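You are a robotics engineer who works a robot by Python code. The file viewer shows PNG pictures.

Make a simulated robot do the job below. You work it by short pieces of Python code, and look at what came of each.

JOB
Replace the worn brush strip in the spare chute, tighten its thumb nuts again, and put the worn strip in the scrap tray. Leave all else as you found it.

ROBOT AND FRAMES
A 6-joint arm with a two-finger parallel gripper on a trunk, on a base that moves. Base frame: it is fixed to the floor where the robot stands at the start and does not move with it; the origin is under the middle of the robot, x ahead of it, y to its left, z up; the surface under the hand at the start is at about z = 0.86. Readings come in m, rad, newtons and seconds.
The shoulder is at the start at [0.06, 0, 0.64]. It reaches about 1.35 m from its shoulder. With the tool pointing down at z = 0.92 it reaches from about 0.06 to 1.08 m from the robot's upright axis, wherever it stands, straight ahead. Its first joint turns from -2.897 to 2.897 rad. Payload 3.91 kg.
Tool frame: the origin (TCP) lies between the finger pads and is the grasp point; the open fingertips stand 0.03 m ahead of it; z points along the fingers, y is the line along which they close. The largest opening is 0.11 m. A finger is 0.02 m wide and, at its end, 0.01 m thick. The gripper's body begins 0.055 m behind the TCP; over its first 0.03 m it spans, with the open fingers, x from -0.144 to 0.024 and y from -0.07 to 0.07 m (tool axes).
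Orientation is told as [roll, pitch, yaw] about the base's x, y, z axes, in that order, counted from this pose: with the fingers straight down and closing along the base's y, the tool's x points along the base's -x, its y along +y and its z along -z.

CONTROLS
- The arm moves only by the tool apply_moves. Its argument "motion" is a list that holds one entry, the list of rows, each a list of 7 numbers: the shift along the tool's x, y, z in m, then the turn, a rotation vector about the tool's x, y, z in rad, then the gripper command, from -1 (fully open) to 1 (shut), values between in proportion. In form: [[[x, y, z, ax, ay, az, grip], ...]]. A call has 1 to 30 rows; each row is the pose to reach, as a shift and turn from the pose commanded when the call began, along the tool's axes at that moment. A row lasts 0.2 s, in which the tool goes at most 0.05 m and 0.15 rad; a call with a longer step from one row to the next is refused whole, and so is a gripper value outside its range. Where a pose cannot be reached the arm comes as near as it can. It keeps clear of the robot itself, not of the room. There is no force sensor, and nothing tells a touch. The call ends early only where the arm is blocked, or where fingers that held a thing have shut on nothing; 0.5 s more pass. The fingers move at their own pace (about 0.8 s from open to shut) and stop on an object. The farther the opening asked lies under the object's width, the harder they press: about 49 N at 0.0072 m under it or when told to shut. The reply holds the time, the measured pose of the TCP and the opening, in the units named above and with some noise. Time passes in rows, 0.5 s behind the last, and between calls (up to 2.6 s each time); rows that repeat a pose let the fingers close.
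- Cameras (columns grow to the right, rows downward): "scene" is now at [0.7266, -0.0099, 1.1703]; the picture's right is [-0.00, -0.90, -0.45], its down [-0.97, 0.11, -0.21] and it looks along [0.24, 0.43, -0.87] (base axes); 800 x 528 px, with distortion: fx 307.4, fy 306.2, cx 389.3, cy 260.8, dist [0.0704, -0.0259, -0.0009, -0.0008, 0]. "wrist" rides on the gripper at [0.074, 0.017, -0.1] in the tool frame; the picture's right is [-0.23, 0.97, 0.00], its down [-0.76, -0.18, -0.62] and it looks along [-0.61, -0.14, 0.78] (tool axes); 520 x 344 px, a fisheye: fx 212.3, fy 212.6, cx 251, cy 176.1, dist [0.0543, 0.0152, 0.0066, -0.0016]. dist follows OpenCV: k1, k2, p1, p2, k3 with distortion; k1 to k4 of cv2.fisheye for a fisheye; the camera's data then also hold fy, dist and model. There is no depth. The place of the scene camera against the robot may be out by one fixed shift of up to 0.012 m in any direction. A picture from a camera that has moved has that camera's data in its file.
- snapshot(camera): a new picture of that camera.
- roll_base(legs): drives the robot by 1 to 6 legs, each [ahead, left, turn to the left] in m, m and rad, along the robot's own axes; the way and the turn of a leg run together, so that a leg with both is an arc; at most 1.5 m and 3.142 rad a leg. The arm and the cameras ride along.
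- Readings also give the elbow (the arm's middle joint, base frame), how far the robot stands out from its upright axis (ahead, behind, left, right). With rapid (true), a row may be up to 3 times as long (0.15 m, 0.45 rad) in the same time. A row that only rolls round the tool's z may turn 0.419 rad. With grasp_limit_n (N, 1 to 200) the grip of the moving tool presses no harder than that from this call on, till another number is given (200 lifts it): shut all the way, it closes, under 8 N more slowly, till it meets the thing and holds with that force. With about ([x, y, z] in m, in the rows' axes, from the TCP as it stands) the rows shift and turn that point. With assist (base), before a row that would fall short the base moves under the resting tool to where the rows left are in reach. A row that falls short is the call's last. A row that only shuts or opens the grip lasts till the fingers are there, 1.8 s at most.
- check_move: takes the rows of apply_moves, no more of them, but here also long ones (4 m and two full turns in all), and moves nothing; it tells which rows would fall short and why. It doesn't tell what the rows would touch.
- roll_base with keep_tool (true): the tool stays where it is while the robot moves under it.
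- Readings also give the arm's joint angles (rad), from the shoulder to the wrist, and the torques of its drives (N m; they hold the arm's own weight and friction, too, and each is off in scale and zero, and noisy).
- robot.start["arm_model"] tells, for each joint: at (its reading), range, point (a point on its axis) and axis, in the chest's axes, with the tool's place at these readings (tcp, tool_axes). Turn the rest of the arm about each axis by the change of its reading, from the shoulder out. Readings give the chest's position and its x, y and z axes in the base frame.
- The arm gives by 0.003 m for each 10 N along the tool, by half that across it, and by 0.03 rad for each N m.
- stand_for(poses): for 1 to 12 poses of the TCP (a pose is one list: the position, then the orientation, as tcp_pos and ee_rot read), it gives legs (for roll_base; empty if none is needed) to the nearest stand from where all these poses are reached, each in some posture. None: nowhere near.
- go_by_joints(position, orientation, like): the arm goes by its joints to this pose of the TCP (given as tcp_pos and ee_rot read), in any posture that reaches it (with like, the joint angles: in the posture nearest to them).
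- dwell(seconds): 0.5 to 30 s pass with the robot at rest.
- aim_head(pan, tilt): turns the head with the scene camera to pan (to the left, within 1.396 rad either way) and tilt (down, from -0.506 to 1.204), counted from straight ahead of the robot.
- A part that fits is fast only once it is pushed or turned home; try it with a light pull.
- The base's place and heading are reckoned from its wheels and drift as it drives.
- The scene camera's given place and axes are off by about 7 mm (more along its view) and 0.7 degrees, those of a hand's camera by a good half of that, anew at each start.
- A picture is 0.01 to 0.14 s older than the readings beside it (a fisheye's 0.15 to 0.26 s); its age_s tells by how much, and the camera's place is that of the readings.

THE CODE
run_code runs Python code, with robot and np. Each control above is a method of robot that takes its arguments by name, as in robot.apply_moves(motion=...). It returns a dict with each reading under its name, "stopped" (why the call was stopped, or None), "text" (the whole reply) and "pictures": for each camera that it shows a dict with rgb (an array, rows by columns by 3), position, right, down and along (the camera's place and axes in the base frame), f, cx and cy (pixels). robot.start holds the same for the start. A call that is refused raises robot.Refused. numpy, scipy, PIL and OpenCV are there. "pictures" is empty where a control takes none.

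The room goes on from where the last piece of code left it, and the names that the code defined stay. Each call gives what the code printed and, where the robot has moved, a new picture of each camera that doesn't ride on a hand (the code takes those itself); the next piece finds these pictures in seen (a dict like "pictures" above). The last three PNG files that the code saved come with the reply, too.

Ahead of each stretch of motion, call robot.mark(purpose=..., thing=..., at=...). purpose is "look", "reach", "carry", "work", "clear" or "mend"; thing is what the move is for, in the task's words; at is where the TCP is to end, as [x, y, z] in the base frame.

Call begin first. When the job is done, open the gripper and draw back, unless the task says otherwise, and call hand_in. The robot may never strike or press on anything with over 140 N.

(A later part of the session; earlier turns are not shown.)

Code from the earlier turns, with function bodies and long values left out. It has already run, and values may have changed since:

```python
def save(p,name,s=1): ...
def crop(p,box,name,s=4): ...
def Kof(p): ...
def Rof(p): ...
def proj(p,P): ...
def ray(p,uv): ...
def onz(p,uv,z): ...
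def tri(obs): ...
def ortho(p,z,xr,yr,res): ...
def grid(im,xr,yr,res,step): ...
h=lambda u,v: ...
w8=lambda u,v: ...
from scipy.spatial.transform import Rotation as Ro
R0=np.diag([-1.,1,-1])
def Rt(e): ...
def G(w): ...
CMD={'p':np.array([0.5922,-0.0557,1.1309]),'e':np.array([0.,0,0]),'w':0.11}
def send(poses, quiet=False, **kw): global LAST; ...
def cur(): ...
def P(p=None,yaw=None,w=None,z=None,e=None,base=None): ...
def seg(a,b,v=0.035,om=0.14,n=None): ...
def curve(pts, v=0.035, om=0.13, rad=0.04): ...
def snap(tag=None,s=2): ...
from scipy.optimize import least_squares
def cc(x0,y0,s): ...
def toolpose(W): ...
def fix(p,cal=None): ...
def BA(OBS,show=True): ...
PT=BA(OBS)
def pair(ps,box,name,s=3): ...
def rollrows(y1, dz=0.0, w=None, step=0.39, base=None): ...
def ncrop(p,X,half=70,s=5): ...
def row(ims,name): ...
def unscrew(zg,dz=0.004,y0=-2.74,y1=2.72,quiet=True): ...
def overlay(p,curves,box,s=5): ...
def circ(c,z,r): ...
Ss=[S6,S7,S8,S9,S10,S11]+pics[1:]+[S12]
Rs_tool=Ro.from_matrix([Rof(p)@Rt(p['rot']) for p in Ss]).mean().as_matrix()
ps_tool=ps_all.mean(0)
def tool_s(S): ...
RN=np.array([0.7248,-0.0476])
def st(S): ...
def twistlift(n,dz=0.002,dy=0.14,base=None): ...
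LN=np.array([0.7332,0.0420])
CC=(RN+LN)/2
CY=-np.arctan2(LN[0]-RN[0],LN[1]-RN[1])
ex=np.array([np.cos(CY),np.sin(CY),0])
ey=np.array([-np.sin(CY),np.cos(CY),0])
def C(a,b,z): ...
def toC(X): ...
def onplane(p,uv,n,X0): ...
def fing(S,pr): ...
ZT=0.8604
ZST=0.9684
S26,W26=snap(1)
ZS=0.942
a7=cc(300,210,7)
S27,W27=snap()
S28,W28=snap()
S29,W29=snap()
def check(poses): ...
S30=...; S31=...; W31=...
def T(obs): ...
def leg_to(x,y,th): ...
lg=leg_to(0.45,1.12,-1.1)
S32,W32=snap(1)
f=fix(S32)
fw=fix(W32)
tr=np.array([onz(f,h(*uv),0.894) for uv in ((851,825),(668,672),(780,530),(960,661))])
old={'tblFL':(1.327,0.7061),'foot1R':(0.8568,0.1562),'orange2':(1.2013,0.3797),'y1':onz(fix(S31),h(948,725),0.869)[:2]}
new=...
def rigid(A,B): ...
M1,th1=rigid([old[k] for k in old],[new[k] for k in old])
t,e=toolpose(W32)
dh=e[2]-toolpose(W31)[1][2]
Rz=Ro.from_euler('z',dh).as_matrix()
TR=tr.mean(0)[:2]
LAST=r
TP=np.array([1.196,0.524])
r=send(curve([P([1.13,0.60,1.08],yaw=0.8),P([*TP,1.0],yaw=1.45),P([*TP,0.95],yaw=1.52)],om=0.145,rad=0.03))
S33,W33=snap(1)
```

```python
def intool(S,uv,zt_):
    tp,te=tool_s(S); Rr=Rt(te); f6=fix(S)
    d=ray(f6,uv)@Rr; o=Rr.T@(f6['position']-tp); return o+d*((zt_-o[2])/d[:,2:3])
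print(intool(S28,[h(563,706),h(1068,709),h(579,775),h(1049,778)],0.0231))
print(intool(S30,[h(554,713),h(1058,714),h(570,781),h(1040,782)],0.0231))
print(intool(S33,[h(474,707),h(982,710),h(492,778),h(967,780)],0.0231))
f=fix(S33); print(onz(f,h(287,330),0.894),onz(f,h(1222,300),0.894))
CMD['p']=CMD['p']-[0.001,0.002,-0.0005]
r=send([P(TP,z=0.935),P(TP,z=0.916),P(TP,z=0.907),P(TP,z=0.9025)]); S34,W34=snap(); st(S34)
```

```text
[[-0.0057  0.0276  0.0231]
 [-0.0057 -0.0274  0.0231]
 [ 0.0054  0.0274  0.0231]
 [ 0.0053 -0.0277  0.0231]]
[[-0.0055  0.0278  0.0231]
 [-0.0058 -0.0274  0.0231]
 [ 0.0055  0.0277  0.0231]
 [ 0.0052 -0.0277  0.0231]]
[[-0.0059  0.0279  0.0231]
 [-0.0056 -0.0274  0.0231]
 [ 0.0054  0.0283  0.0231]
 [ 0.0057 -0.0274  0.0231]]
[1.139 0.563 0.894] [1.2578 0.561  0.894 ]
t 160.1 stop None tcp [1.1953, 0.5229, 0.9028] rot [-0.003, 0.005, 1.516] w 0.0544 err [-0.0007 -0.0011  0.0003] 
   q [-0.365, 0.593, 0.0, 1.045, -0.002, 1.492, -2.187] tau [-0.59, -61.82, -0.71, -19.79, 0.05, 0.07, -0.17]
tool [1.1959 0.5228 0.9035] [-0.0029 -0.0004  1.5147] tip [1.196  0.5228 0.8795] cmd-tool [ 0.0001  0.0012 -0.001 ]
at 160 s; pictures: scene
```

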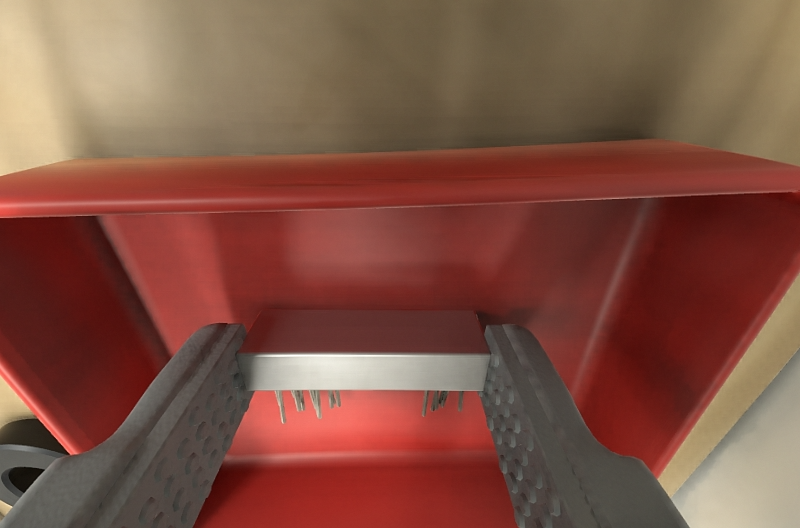

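```python
robot.mark(purpose="clear", thing="worn brush strip", at=[*TP,0.97])
r=send([P(z=0.901),P(z=0.901,w=0.066)])
NS=np.array([0.9068,0.6565]); NY=1.204; LEAN=0.21
def strip_tcp(c,ztop,yaw,back=0.0):
    zt_=Rt([0,LEAN,yaw])[:,2]; return np.array([c[0],c[1],ztop-0.0035])-(0.0268+back)*zt_
pre=strip_tcp(NS,0.8764,NY,0.05); print(pre)
robot.mark(purpose="reach", thing="new brush strip", at=list(map(float,strip_tcp(NS,0.8764,NY))))
rows=curve([P(z=0.975),P([1.03,0.68,0.975],e=[0,0.17,1.28],w=0.075),P(pre,e=[0,LEAN,NY],w=0.075)],v=0.04,rad=0.03)
c=check(rows); print(c)
if 'every row' in c:
    r=send(rows); S35,W35=snap(1); st(S35)
```

```text
t 160.8 stop None tcp [1.196, 0.5221, 0.9007] rot [-0.003, 0.005, 1.516] w 0.0657 err [ 0.     -0.0019 -0.0003] 
   q [-0.367, 0.593, 0.0, 1.049, -0.002, 1.491, -2.187] tau [-0.6, -61.6, -1.04, -19.48, 0.11, -0.01, -0.15]
[0.9125 0.6714 0.948 ]
every row is in reach
t 163.7 stop None tcp [0.9125, 0.671, 0.9475] rot [-0.005, 0.211, 1.204] w 0.0755 err [-0.     -0.0004 -0.0005] 
   q [-0.333, 0.009, 0.0, 1.798, -0.208, 1.264, -1.852] tau [-0.76, -26.82, -0.85, -19.72, -0.26, 0.04, -0.13]
tool [0.9131 0.6719 0.9471] [-0.0062  0.2078  1.2034] tip [0.9115 0.6672 0.9236] cmd-tool [-0.0006 -0.0005  0.0009]
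at 164 s; pictures: scene, s.png, w.png
```

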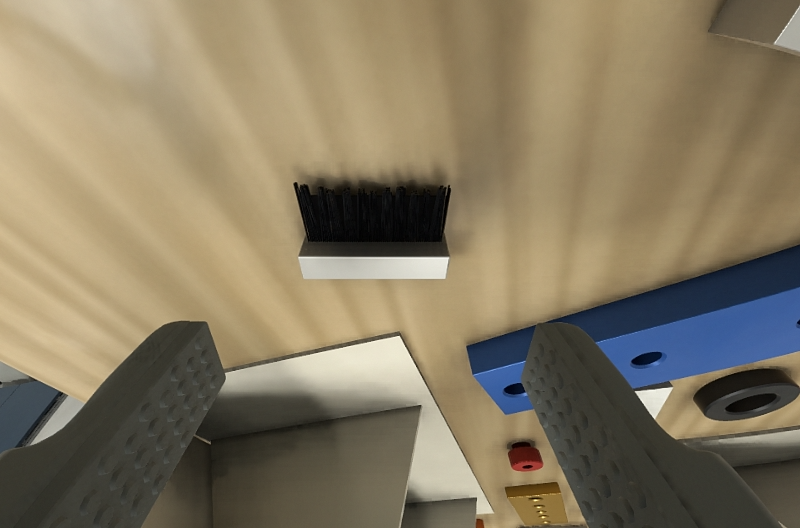

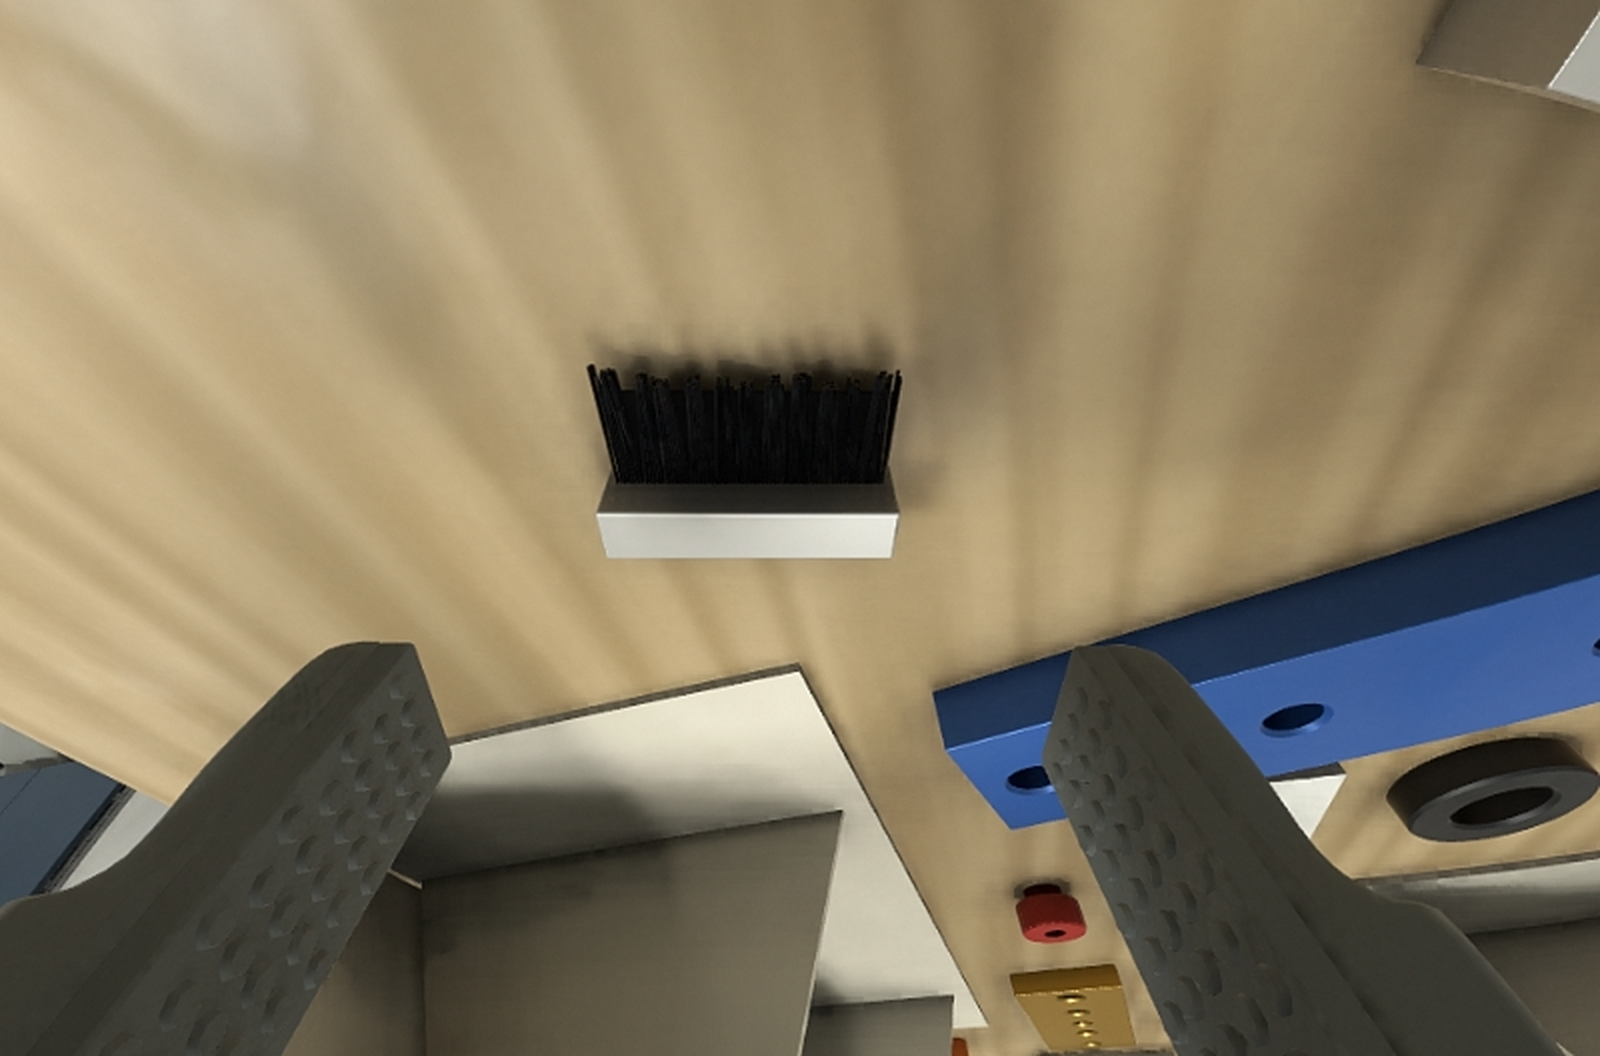

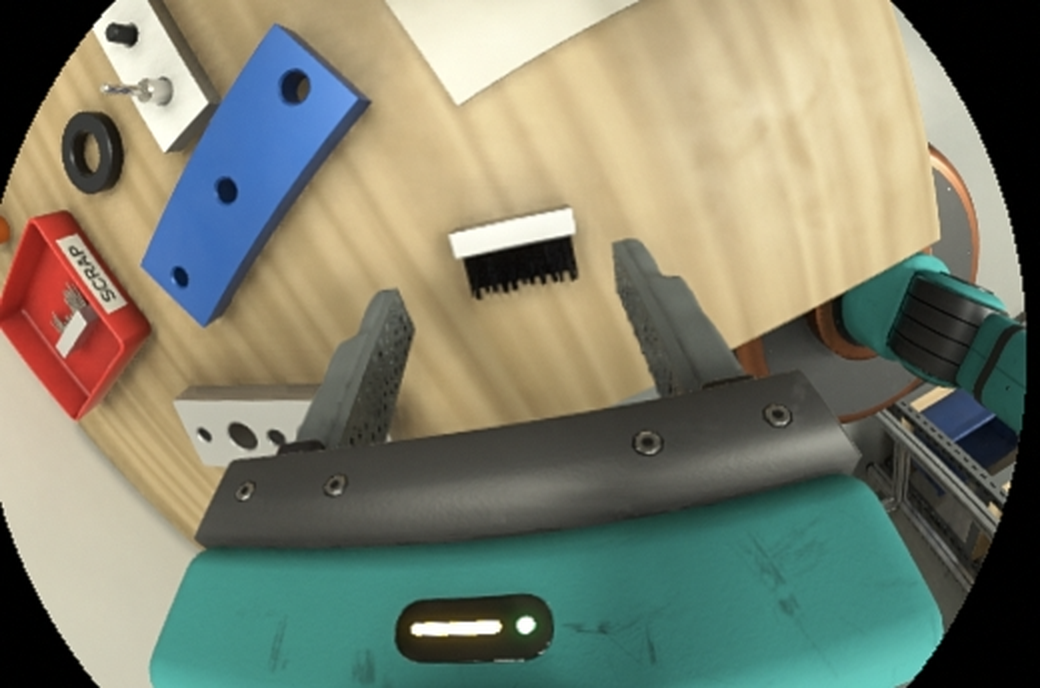

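```python
f=fix(S35)
uvs=((596.5,513.5),(899,514),(891,557.5),(607,557.5)); uw=((575.5,233),(455,259),(449,236),(571.5,209))
for u_,w_ in zip(uvs,uw): print(T([(S35,h(*u_)),(W35,h(*w_))]))
cs=np.array([onz(f,h(*uv),0.8764) for uv in uvs]); print(cs,cs.mean(0))
d=(cs[0]-cs[1]+cs[3]-cs[2])/2; print('len',np.linalg.norm(d),'yaw',np.arctan2(d[1],d[0])-np.pi/2,'w',np.linalg.norm(cs[0]-cs[3]))
u=np.array([np.cos(NY),np.sin(NY),0])
print('bristle root z',onplane(f,h(750,484),u,cs[0])[2]-0.8764,'near strip',onplane(fix(S26),a7(700,1064),ex,C(-0.0262,0,0))[2]-ZS)
```

```text
(array([0.8816, 0.6708, 0.8754]), np.float64(1.3))
(array([0.9335, 0.6512, 0.8755]), np.float64(0.9))
(array([0.9295, 0.641 , 0.8758]), np.float64(0.8))
(array([0.8776, 0.6606, 0.8758]), np.float64(0.9))
[[0.8818 0.6717 0.8764]
 [0.9333 0.6521 0.8764]
 [0.9292 0.6417 0.8764]
 [0.8778 0.6613 0.8764]] [0.9055 0.6567 0.8764]
len 0.055069833790937446 yaw 1.206789152690499 w 0.011183679210874342
bristle root z -0.00907262251831431 near strip -0.009179309415730641
at 164 s; pictures: none, as the robot has not moved
```

```python
NS=np.array([0.9055,0.6564]); NY=1.2068
tg=strip_tcp(NS,0.8761,NY)
r=send(curve([P(tg-[0.0004,0.0004,0.0],e=[0.002,LEAN,NY])],v=0.022)); S36,W36=snap(); t,e=st(S36)
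d=tg-t; print('corr',d); g=cur(); rows=[]
if np.abs(d).max()<0.004:
    if np.abs(d).max()>0.0009: g[:3]+=0.7*d; rows.append(g.copy())
    g[6]=0; rows.append(g)
    r=send(rows); S37,W37=snap(); tN,eN=st(S37)
    robot.mark(purpose="carry", thing="new brush strip", at=[*C(0.026,0,0.965)])
    r=send(curve([P(strip_tcp(NS,0.8761,NY,0.05))],v=0.03)); S38,W38=snap(1); st(S38)
```

```text
t 165.7 stop None tcp [0.908, 0.6597, 0.8993] rot [-0.004, 0.211, 1.204] w 0.0755 err [ 0.0009 -0.0015  0.0005] 
   q [-0.314, 0.031, 0.0, 1.862, -0.215, 1.175, -1.85] tau [-1.05, -28.03, -1.08, -19.62, -0.21, 0.0, -0.11]
tool [0.9081 0.661  0.8985] [-0.0045  0.2087  1.2032] tip [0.9064 0.6563 0.8751] cmd-tool [-0.001   0.0002  0.0003]
corr [-0.0006  0.0006  0.0003]
t 166.7 stop None tcp [0.9082, 0.6595, 0.8997] rot [-0.004, 0.211, 1.206] w 0.0545 err [ 0.0011 -0.0017  0.0009] 
   q [-0.314, 0.031, 0.0, 1.861, -0.215, 1.176, -1.852] tau [-0.3, -27.64, -1.21, -18.84, -0.13, -0.04, -0.2]
tool [0.9082 0.6607 0.899 ] [-0.0029  0.2083  1.2037] tip [0.9065 0.6561 0.8755] cmd-tool [-0.0011  0.0005 -0.0002]
t 167.8 stop None tcp [0.9113, 0.6713, 0.9472] rot [-0.001, 0.212, 1.203] w 0.0545 err [ 0.0001 -0.0001 -0.0005] 
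   q [-0.333, 0.01, 0.0, 1.794, -0.209, 1.267, -1.852] tau [-0.95, -27.19, -0.73, -19.96, -0.29, 0.01, -0.12]
tool [0.913  0.6719 0.9476] [-0.0023  0.2082  1.2036] tip [0.9112 0.6673 0.9241] cmd-tool [-0.0018 -0.0006  0.0001]
at 168 s; pictures: scene, s.png, w.png
```

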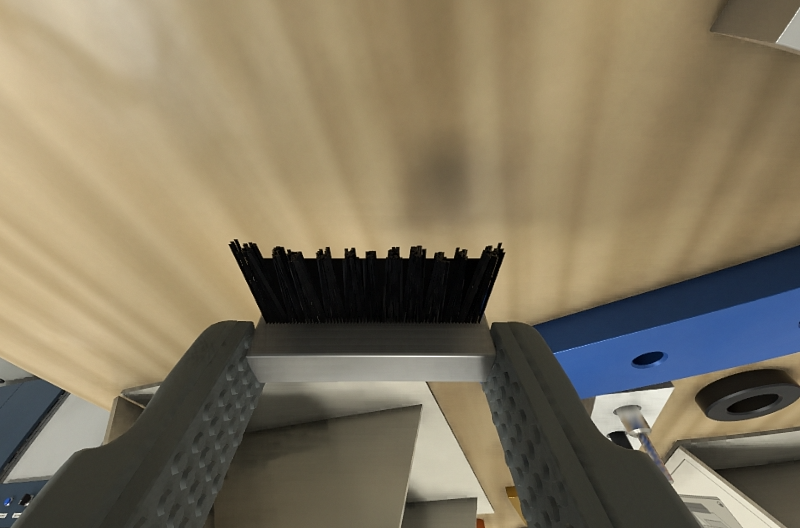

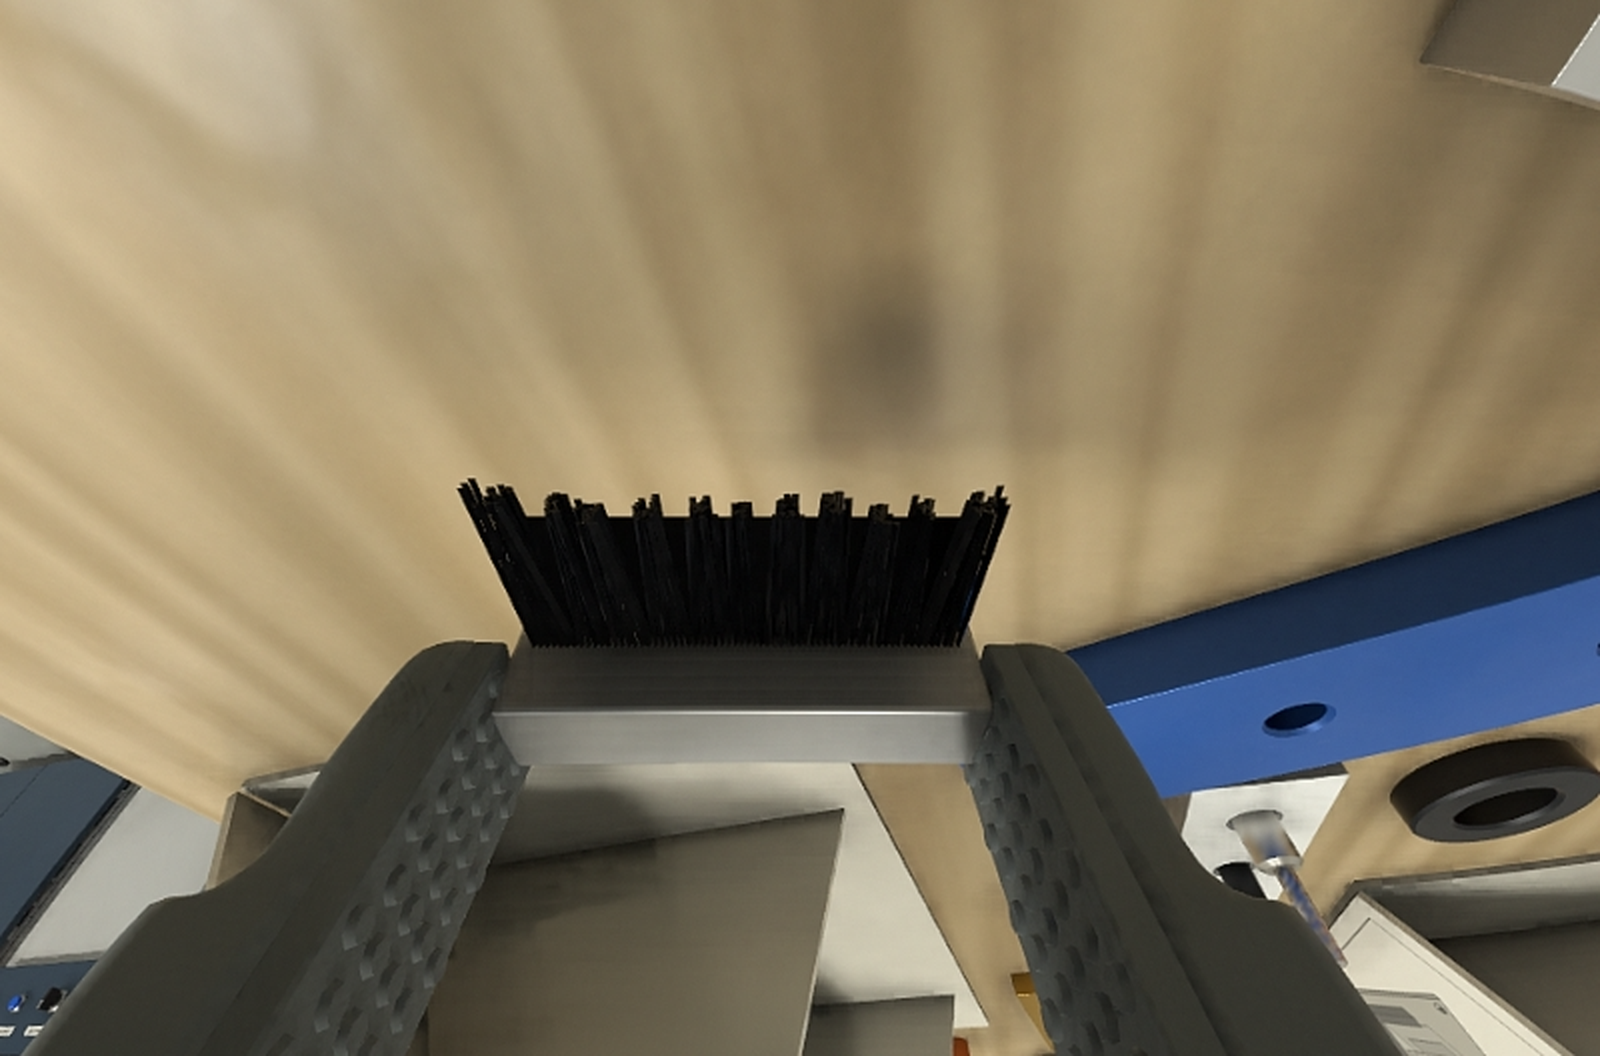

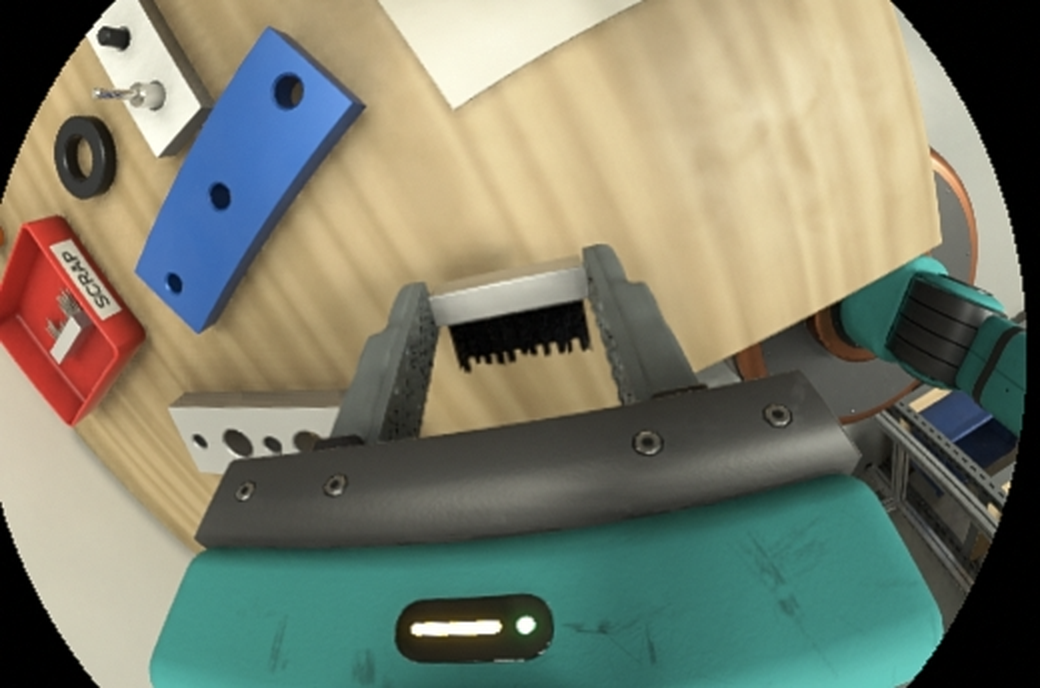

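```python
rows=curve([P([0.935,0.735,1.01],yaw=0.75),P([0.93,0.73,1.205],yaw=-0.45),P([0.84,0.435,1.205],yaw=-3.05)],om=0.147,rad=0.04)
print(len(rows)); c=check(rows); print(c)
if 'every row' in c:
    r=send(rows); S39,W39=snap(); tA,eA=st(S39)
    if not r['stopped'] and r['grip_width']>0.05:
        bx=M1([0.043,0.405]); lg=leg_to(bx[0],bx[1],-0.5+th1); print(bx,lg)
        r=robot.roll_base(legs=[lg]); LAST=r; print(r['text'])
        S40,W40=snap(1); tB,eB=tool_s(S40)
        dh=(eB[2]-eA[2]+np.pi)%(2*np.pi)-np.pi
        CMD['p']=tB+Ro.from_euler('z',dh).as_matrix()@(CMD['p']-tA); CMD['e']=CMD['e']+[0,0,dh]; print(CMD); st(S40)
```

```text
30
would fall short: row 13, 14, 15, 16, 17, 22, 23, 24, 25, 26, 27, 28, 29, 30 (row 13: joint 5 at its end (1 is at the shoulder); short by 0.006 m and 0.052 rad; another posture of the arm reaches the last pose; with assist the robot looks for a place from which the rows are in reach)
at 168 s; pictures: scene
```

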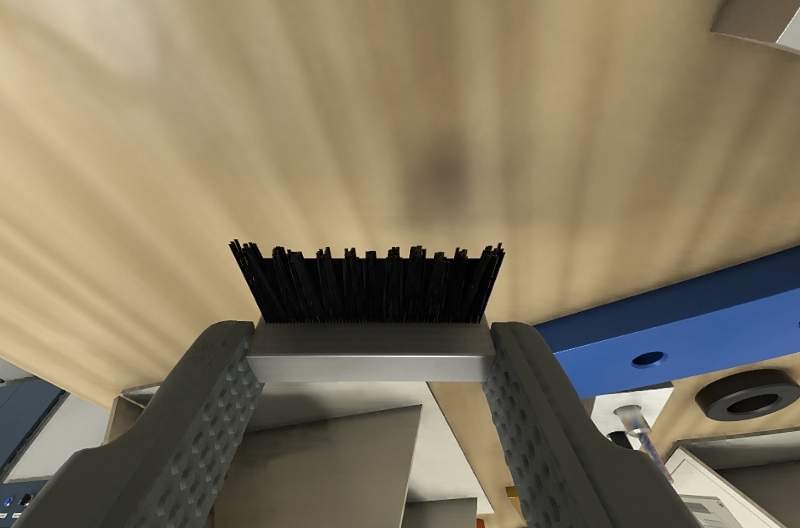

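```python
rows=curve([P([0.935,0.735,1.01],e=[0,0.18,0.75]),P([0.93,0.73,1.205],e=[0,0,-0.45]),P([0.838,0.45,1.205],e=[0,0.03,-3.03])],om=0.147,rad=0.04)
print(len(rows)); c=check(rows); print(c)
if 'every row' in c:
    r=send(rows); S39,W39=snap(); tA,eA=st(S39)
    if not r['stopped'] and r['grip_width']>0.05:
        bx=M1([0.05,0.40]); lg=leg_to(bx[0],bx[1],-0.5+th1); print(bx,lg)
        r=robot.roll_base(legs=[lg]); LAST=r; print(r['text'])
        S40,W40=snap(1); tB,eB=tool_s(S40)
        dh=(eB[2]-eA[2]+np.pi)%(2*np.pi)-np.pi
        CMD['p']=tB+Ro.from_euler('z',dh).as_matrix()@(CMD['p']-tA); CMD['e']=CMD['e']+[0,0,dh]; print(CMD); st(S40)
```

```text
30
would fall short: row 23, 24, 25, 26, 27, 28, 29, 30 (row 23: joint 6 at its end (1 is at the shoulder); short by 0.008 m and 2.112 rad; another posture of the arm reaches the last pose; with assist the robot looks for a place from which the rows are in reach)
at 168 s; pictures: scene
```

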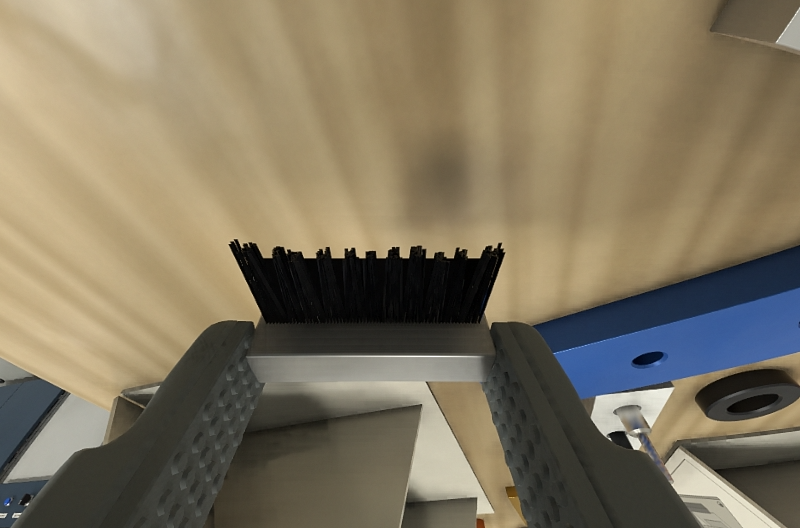

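```python
def check(poses):
    Rc=Rt(CMD['e']); rws=[]; prev=np.zeros(3)
    for q in poses:
        v=Ro.from_matrix(Rc.T@Rt(q[3:6])).as_rotvec(); n=np.linalg.norm(v)
        if n>1e-6:
            v2=v*(1-2*np.pi/n)
            if np.linalg.norm(v2-prev)<np.linalg.norm(v-prev): v=v2
        prev=v; rws.append([*map(float,Rc.T@(q[:3]-CMD['p'])),*map(float,v),G(q[6])])
    return robot.check_move(motion=[rws])['text']
c=check(rows); print(c)
if 'every row' in c:
    r=send(rows); S39,W39=snap(); tA,eA=st(S39)
    if not r['stopped'] and r['grip_width']>0.05:
        bx=M1([0.05,0.40]); lg=leg_to(bx[0],bx[1],-0.5+th1); print(bx,lg)
        r=robot.roll_base(legs=[lg]); LAST=r; print(r['text'])
        S40,W40=snap(1); tB,eB=tool_s(S40)
        dh=(eB[2]-eA[2]+np.pi)%(2*np.pi)-np.pi
        CMD['p']=tB+Ro.from_euler('z',dh).as_matrix()@(CMD['p']-tA); CMD['e']=CMD['e']+[0,0,dh]; print(CMD); st(S40)
```

```text
every row is in reach
t 174.3 stop None tcp [0.8382, 0.4503, 1.2061] rot [0.005, 0.024, -3.037] w 0.0545 err [0.0002 0.0003 0.0011] 
   q [0.026, 0.328, 0.0, 0.899, 0.023, 1.895, 1.981] tau [-0.88, -44.42, -0.95, -17.41, -0.1, 0.08, -0.13]
tool [0.8365 0.4515 1.2061] [ 0.0055  0.0228 -3.0366] tip [0.8371 0.4514 1.1821] cmd-tool [ 0.0015 -0.0015 -0.0011]
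[0.0686 0.397 ] [0.24661750145694267, -0.8153150602032856, 0.5651631106363346]
time: 178.8
tcp_pos: [0.7704, 0.0015, 1.206]
ee_rot: [0.007, 0.027, -2.484]
grip_width: 0.0545
joint angles: [0.026, 0.328, 0.0, 0.899, 0.023, 1.895, 1.981]
joint torques: [-0.73, -43.81, -1.09, -17.74, -0.12, -0.06, -0.16]
elbow: [0.3237, 0.2468, 1.187]
robot x, y, heading: [0.0661, 0.391, -0.482]
stands out: [0.872, 0.305, 0.305, 0.305]
chest position: [0.1228, 0.3599, 0.6388]
chest axes: [[0.8846, -0.4664, -0.0044], [0.4664, 0.8846, 0.0], [0.0039, -0.002, 1.0]]
head pan, tilt: [0.002, 0.497]
{'p': array([0.7722, 0.001 , 1.2051]), 'e': array([ 0.    ,  0.03  , -2.4766]), 'w': np.float64(0.0)}
tool [0.7702 0.0015 1.2062] [ 0.0066  0.0226 -2.4832] tip [0.7707 0.0017 1.1822] cmd-tool [ 0.002  -0.0005 -0.0011]
at 179 s; pictures: scene, s.png, w.png
```

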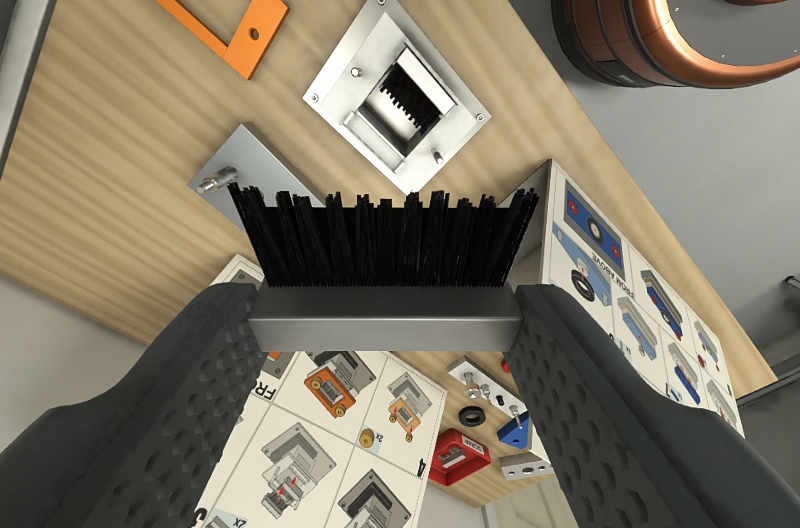

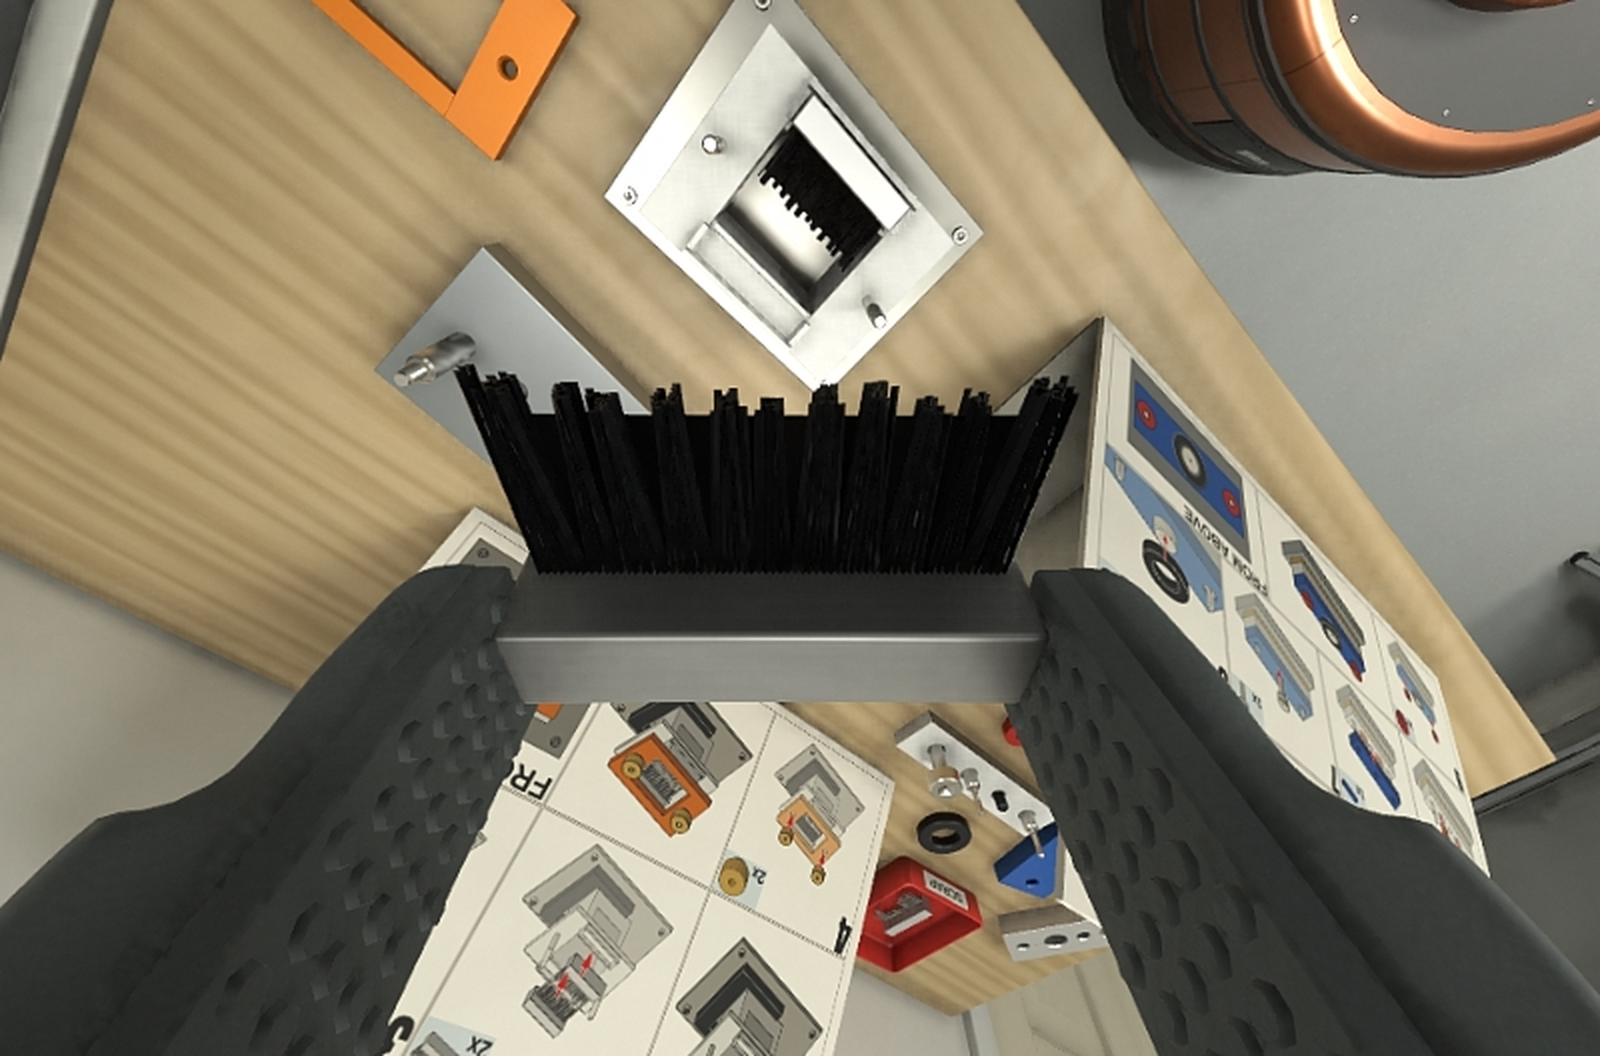

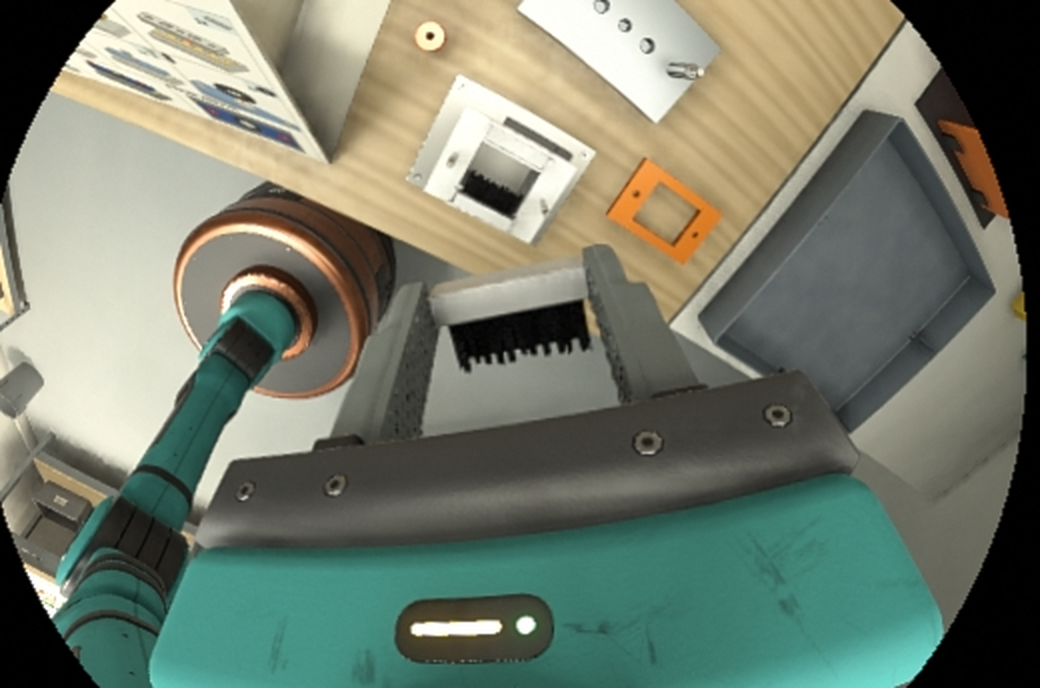

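```python
f=fix(S40)
oldpts=[RN,LN,PT['pFR'],PT['pNL'],PT['sNL'],PT['sFR']]
newpts=[onz(f,h(709,143),ZST),onz(f,h(880,321),ZST),onz(f,h(605,196),0.865),onz(f,h(984,235),0.865),onz(f,h(961,236),0.869),onz(f,h(628,196),0.869)]
M2,th2=rigid([p[:2] for p in oldpts],newpts)
CC0,CY0,RN0,LN0=CC.copy(),CY,RN.copy(),LN.copy()
def setC(c,y):
    global CC,CY,ex,ey,RN,LN
    CC=np.array(c[:2]);CY=y; ex=np.array([np.cos(CY),np.sin(CY),0]); ey=np.array([-np.sin(CY),np.cos(CY),0]); RN=C(0,-0.045,0)[:2]; LN=C(0,0.045,0)[:2]
setC(M2(CC0),CY0+th2); print(CC,CY)
# strip top corners in the tool frame: fit one rigid pose to several views
bar=np.array([[0.0055,0.0275,0],[0.0055,-0.0275,0],[-0.0055,-0.0275,0],[-0.0055,0.0275,0]])
views=[(S38,[h(491,711),h(992,712),h(968,763),h(521,764)],[0,1,2,3]),(S40,[h(496,636),h(1049,636),h(1014,702),h(526,702)],[0,1,2,3])]
def strip_world(S,x,pts):
    t,e=tool_s(S); return t+(Rt(e)@(x[:3]+(R0@Ro.from_rotvec(x[3:]).as_matrix()@np.asarray(pts).T).T).T).T
def res(x):
    o=[(proj(fix(S),strip_world(S,x,bar[ii]))-np.array(uv)).ravel() for S,uv,ii in views]
    o.append((strip_world(S37,x,bar)[:,2]-0.8761)/0.0003)
    return np.concatenate(o)
s=least_squares(res,[0,0,0.023,0,-0.21,0],x_scale=0.001); XS=s.x; print(XS,s.fun)
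# head angle has changed a little: compare tool_s with the readings
for grp in (Ss+[S26,S27,S28,S29],[S33,S34,S35,S36,S37,S38,S39,S40]):
    print(np.mean([Rt(p['rot']).T@(tool_s(p)[0]-p['tcp']) for p in grp],0),np.mean([Ro.from_matrix(Rt(p['rot']).T@Rt(tool_s(p)[1])).as_rotvec() for p in grp],0))
```

```text
th 0.014360404993767428 res 0.0004790812827603075
[ 0.7504 -0.0042] -0.07911637616482162
[ 0.0002  0.      0.0235  0.0031 -0.1968  0.0016] [ 2.4857 -0.3037  1.6538 -0.8532  3.4398 -0.788   0.3887 -1.0637 -1.8259
  1.219  -3.3076  1.7346  0.5058  0.1164 -2.4326 -0.141  -0.3885 -0.4591
 -0.0342  0.0365]
[-0.0001 -0.0002 -0.0003] [ 0.0001  0.     -0.0002]
[-0.0009 -0.0005  0.0001] [-0.0001 -0.0035  0.0005]
at 179 s; pictures: none, as the robot has not moved
```

```python
grp=[S33,S34,S35,S36,S37,S38,S39,S40]; print([p['head'][1] for p in grp])
Rs_old,ps_old=Rs_tool.copy(),ps_tool.copy()
dR=Ro.from_rotvec([0,-0.0037,0]).as_matrix(); piv=np.array([-0.11,0,-0.128])
Rs_tool=Rs_old@dR.T; ps_tool=piv+dR@(ps_old-piv)
print(np.mean([Rt(p['rot']).T@(tool_s(p)[0]-p['tcp']) for p in grp],0),np.mean([Ro.from_matrix(Rt(p['rot']).T@Rt(tool_s(p)[1])).as_rotvec() for p in grp],0))
s=least_squares(res,[0,0,0.023,0,-0.21,0],x_scale=0.001); XS=s.x; print(XS,s.fun)
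PY=CY-np.pi
tg=strip_tcp(C(0.0315,0,0),ZS,PY)
robot.mark(purpose="carry", thing="new brush strip", at=list(map(float,tg)))
rows=curve([P(tg+[0,0,0.07],e=[0,LEAN,PY]),P(tg+[0,0,0.03],e=[0,LEAN,PY])],v=0.035)
c=check(rows); print(c)
if 'every row' in c:
    r=send(rows); S41,W41=snap(1); st(S41)
```

```text
[np.float64(0.497), np.float64(0.497), np.float64(0.497), np.float64(0.497), np.float64(0.497), np.float64(0.497), np.float64(0.497), np.float64(0.497)]
[-0.0004 -0.0005 -0.0003] [-0.0001  0.0002  0.0005]
[-0.0004  0.      0.0239  0.0031 -0.2005  0.0017] [ 2.4857 -0.3037  1.6538 -0.8532  3.4398 -0.788   0.3887 -1.0637 -1.8259
  1.219  -3.3076  1.7346  0.5058  0.1164 -2.4326 -0.141  -0.3885 -0.4591
 -0.0342  0.0365]
every row is in reach
t 181.0 stop None tcp [0.7765, -0.0049, 0.9949] rot [0.008, 0.212, 3.056] w 0.0545 err [0.0003 0.0013 0.0002] 
   q [0.047, 0.192, 0.0, 1.489, 0.087, 1.264, 2.679] tau [-0.04, -38.57, -0.64, -20.23, 0.14, -0.13, -0.18]
tool [ 0.7762 -0.0051  0.9957] [0.0075 0.2114 3.0557] tip [ 0.7812 -0.0057  0.9722] cmd-tool [ 0.     -0.0012 -0.001 ]
at 181 s; pictures: scene, s.png, w.png
```

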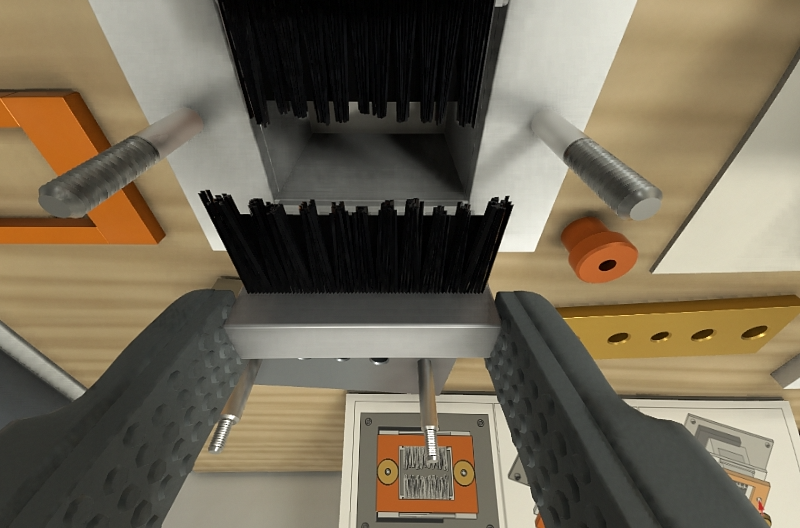

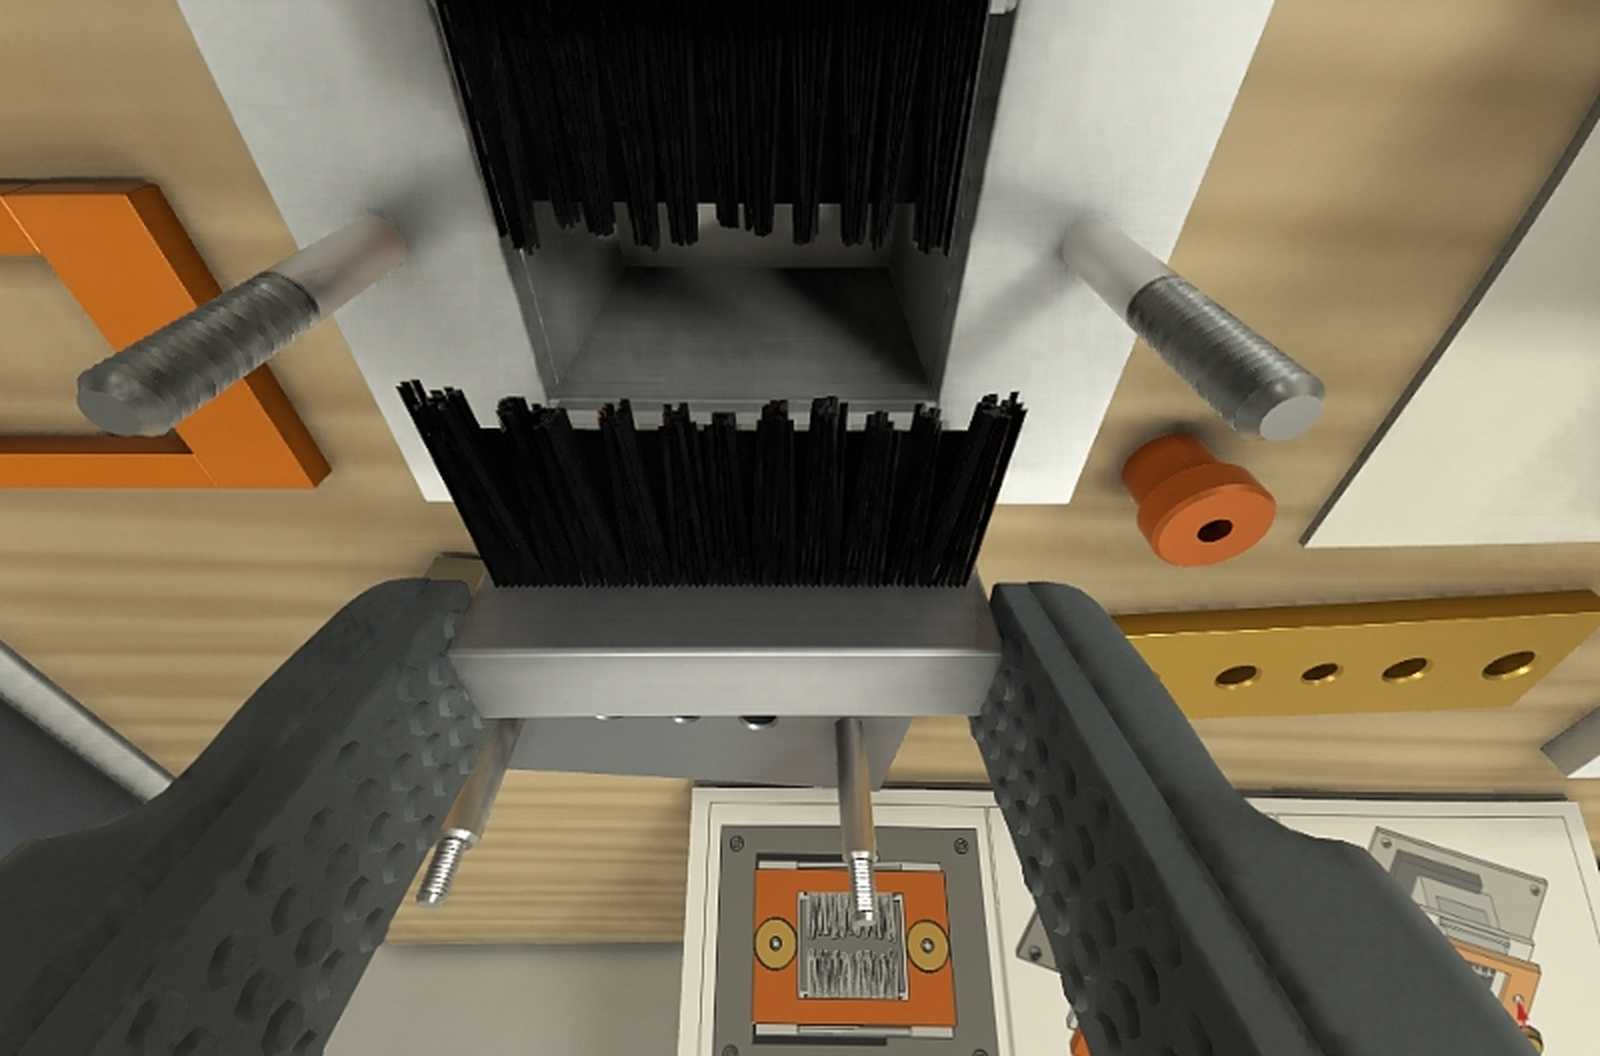

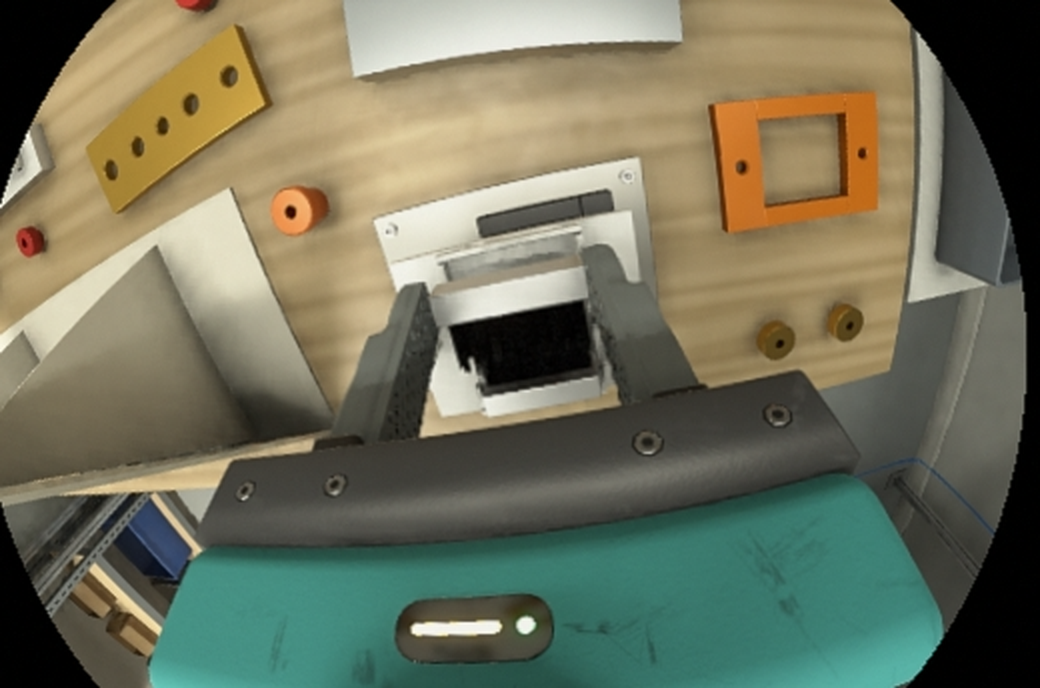

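```python
def fitC(obs,show=True):
    # obs: (picture, uv, (a,b,z)); fits the chute's x, y, yaw and a height offset
    def W_(x,q):
        c,s=np.cos(x[2]),np.sin(x[2]); return np.array([x[0]+c*q[0]-s*q[1],x[1]+s*q[0]+c*q[1],q[2]+x[3]])
    s=least_squares(lambda x:np.concatenate([proj(fix(p),W_(x,q))[0]-uv for p,uv,q in obs]),[*CC,CY,0],x_scale=0.001)
    if show: print('fit',s.x,'res',np.round(s.fun,1))
    return s.x
obs=[(S41,h(108,411),(0,-0.045,ZST)),(S41,h(1291,418),(0,0.045,ZST)),(S41,h(425,500),(0.0428,-0.056,0.926)),(S41,h(1070,504),(0.0428,0.056,0.926))]
x=fitC(obs); setC(x[:2],x[2])
views.append((S41,[h(448,653),h(1006,656),h(978,715),h(484,717)],[0,1,2,3]))
s=least_squares(res,XS,x_scale=0.001); XS=s.x; print(XS,np.round(s.fun,1))
box=np.vstack([bar,bar-[0,0,0.016]])
print(toC(strip_world(S41,XS,box)))
def rect(a0,a1,b,z): return np.array([C(a0,-b,z),C(a0,0,z),C(a0,b,z),C(a1,b,z),C(a1,0,z),C(a1,-b,z),C(a0,-b,z)])
sw=strip_world(S41,XS,box)
cv=[sw[[0,1,2,3,0]],sw[[4,5,6,7,4]],rect(0.026,0.037,0.0275,0.926),rect(0.0388,0.0418,0.0319,0.9324)]
overlay(W41,cv,(190,90,330,220),9).save('a.png'); overlay(S41,cv,(180,160,560,380),4).save('b.png')
crop(S29,(300,205,500,285),'c.png',8)
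```

```text
fit [ 0.7502 -0.004  -0.0796 -0.    ] res [ 0.   0.3  0.3  0.1 -0.1 -0.3 -0.6 -0.5]
[-0.0004 -0.0001  0.0239  0.0048 -0.2051 -0.0015] [ 2.6 -0.3  2.2 -0.7  3.7 -0.8  0.5 -1.2 -1.7  1.1 -2.7  1.9  0.8  0.1
 -2.3 -0.4  0.5  0.6 -2.1 -0.5  0.1  0.4 -0.8 -0.5 -0.  -0.4 -0.1  0.2]
[[ 0.0248 -0.0266  0.9725]
 [ 0.0253  0.0284  0.9719]
 [ 0.0363  0.0283  0.9719]
 [ 0.0358 -0.0267  0.9726]
 [ 0.0249 -0.0268  0.9565]
 [ 0.0254  0.0282  0.9559]
 [ 0.0364  0.0281  0.9559]
 [ 0.0359 -0.0269  0.9566]]
at 181 s; pictures: a.png, b.png, c.png
```

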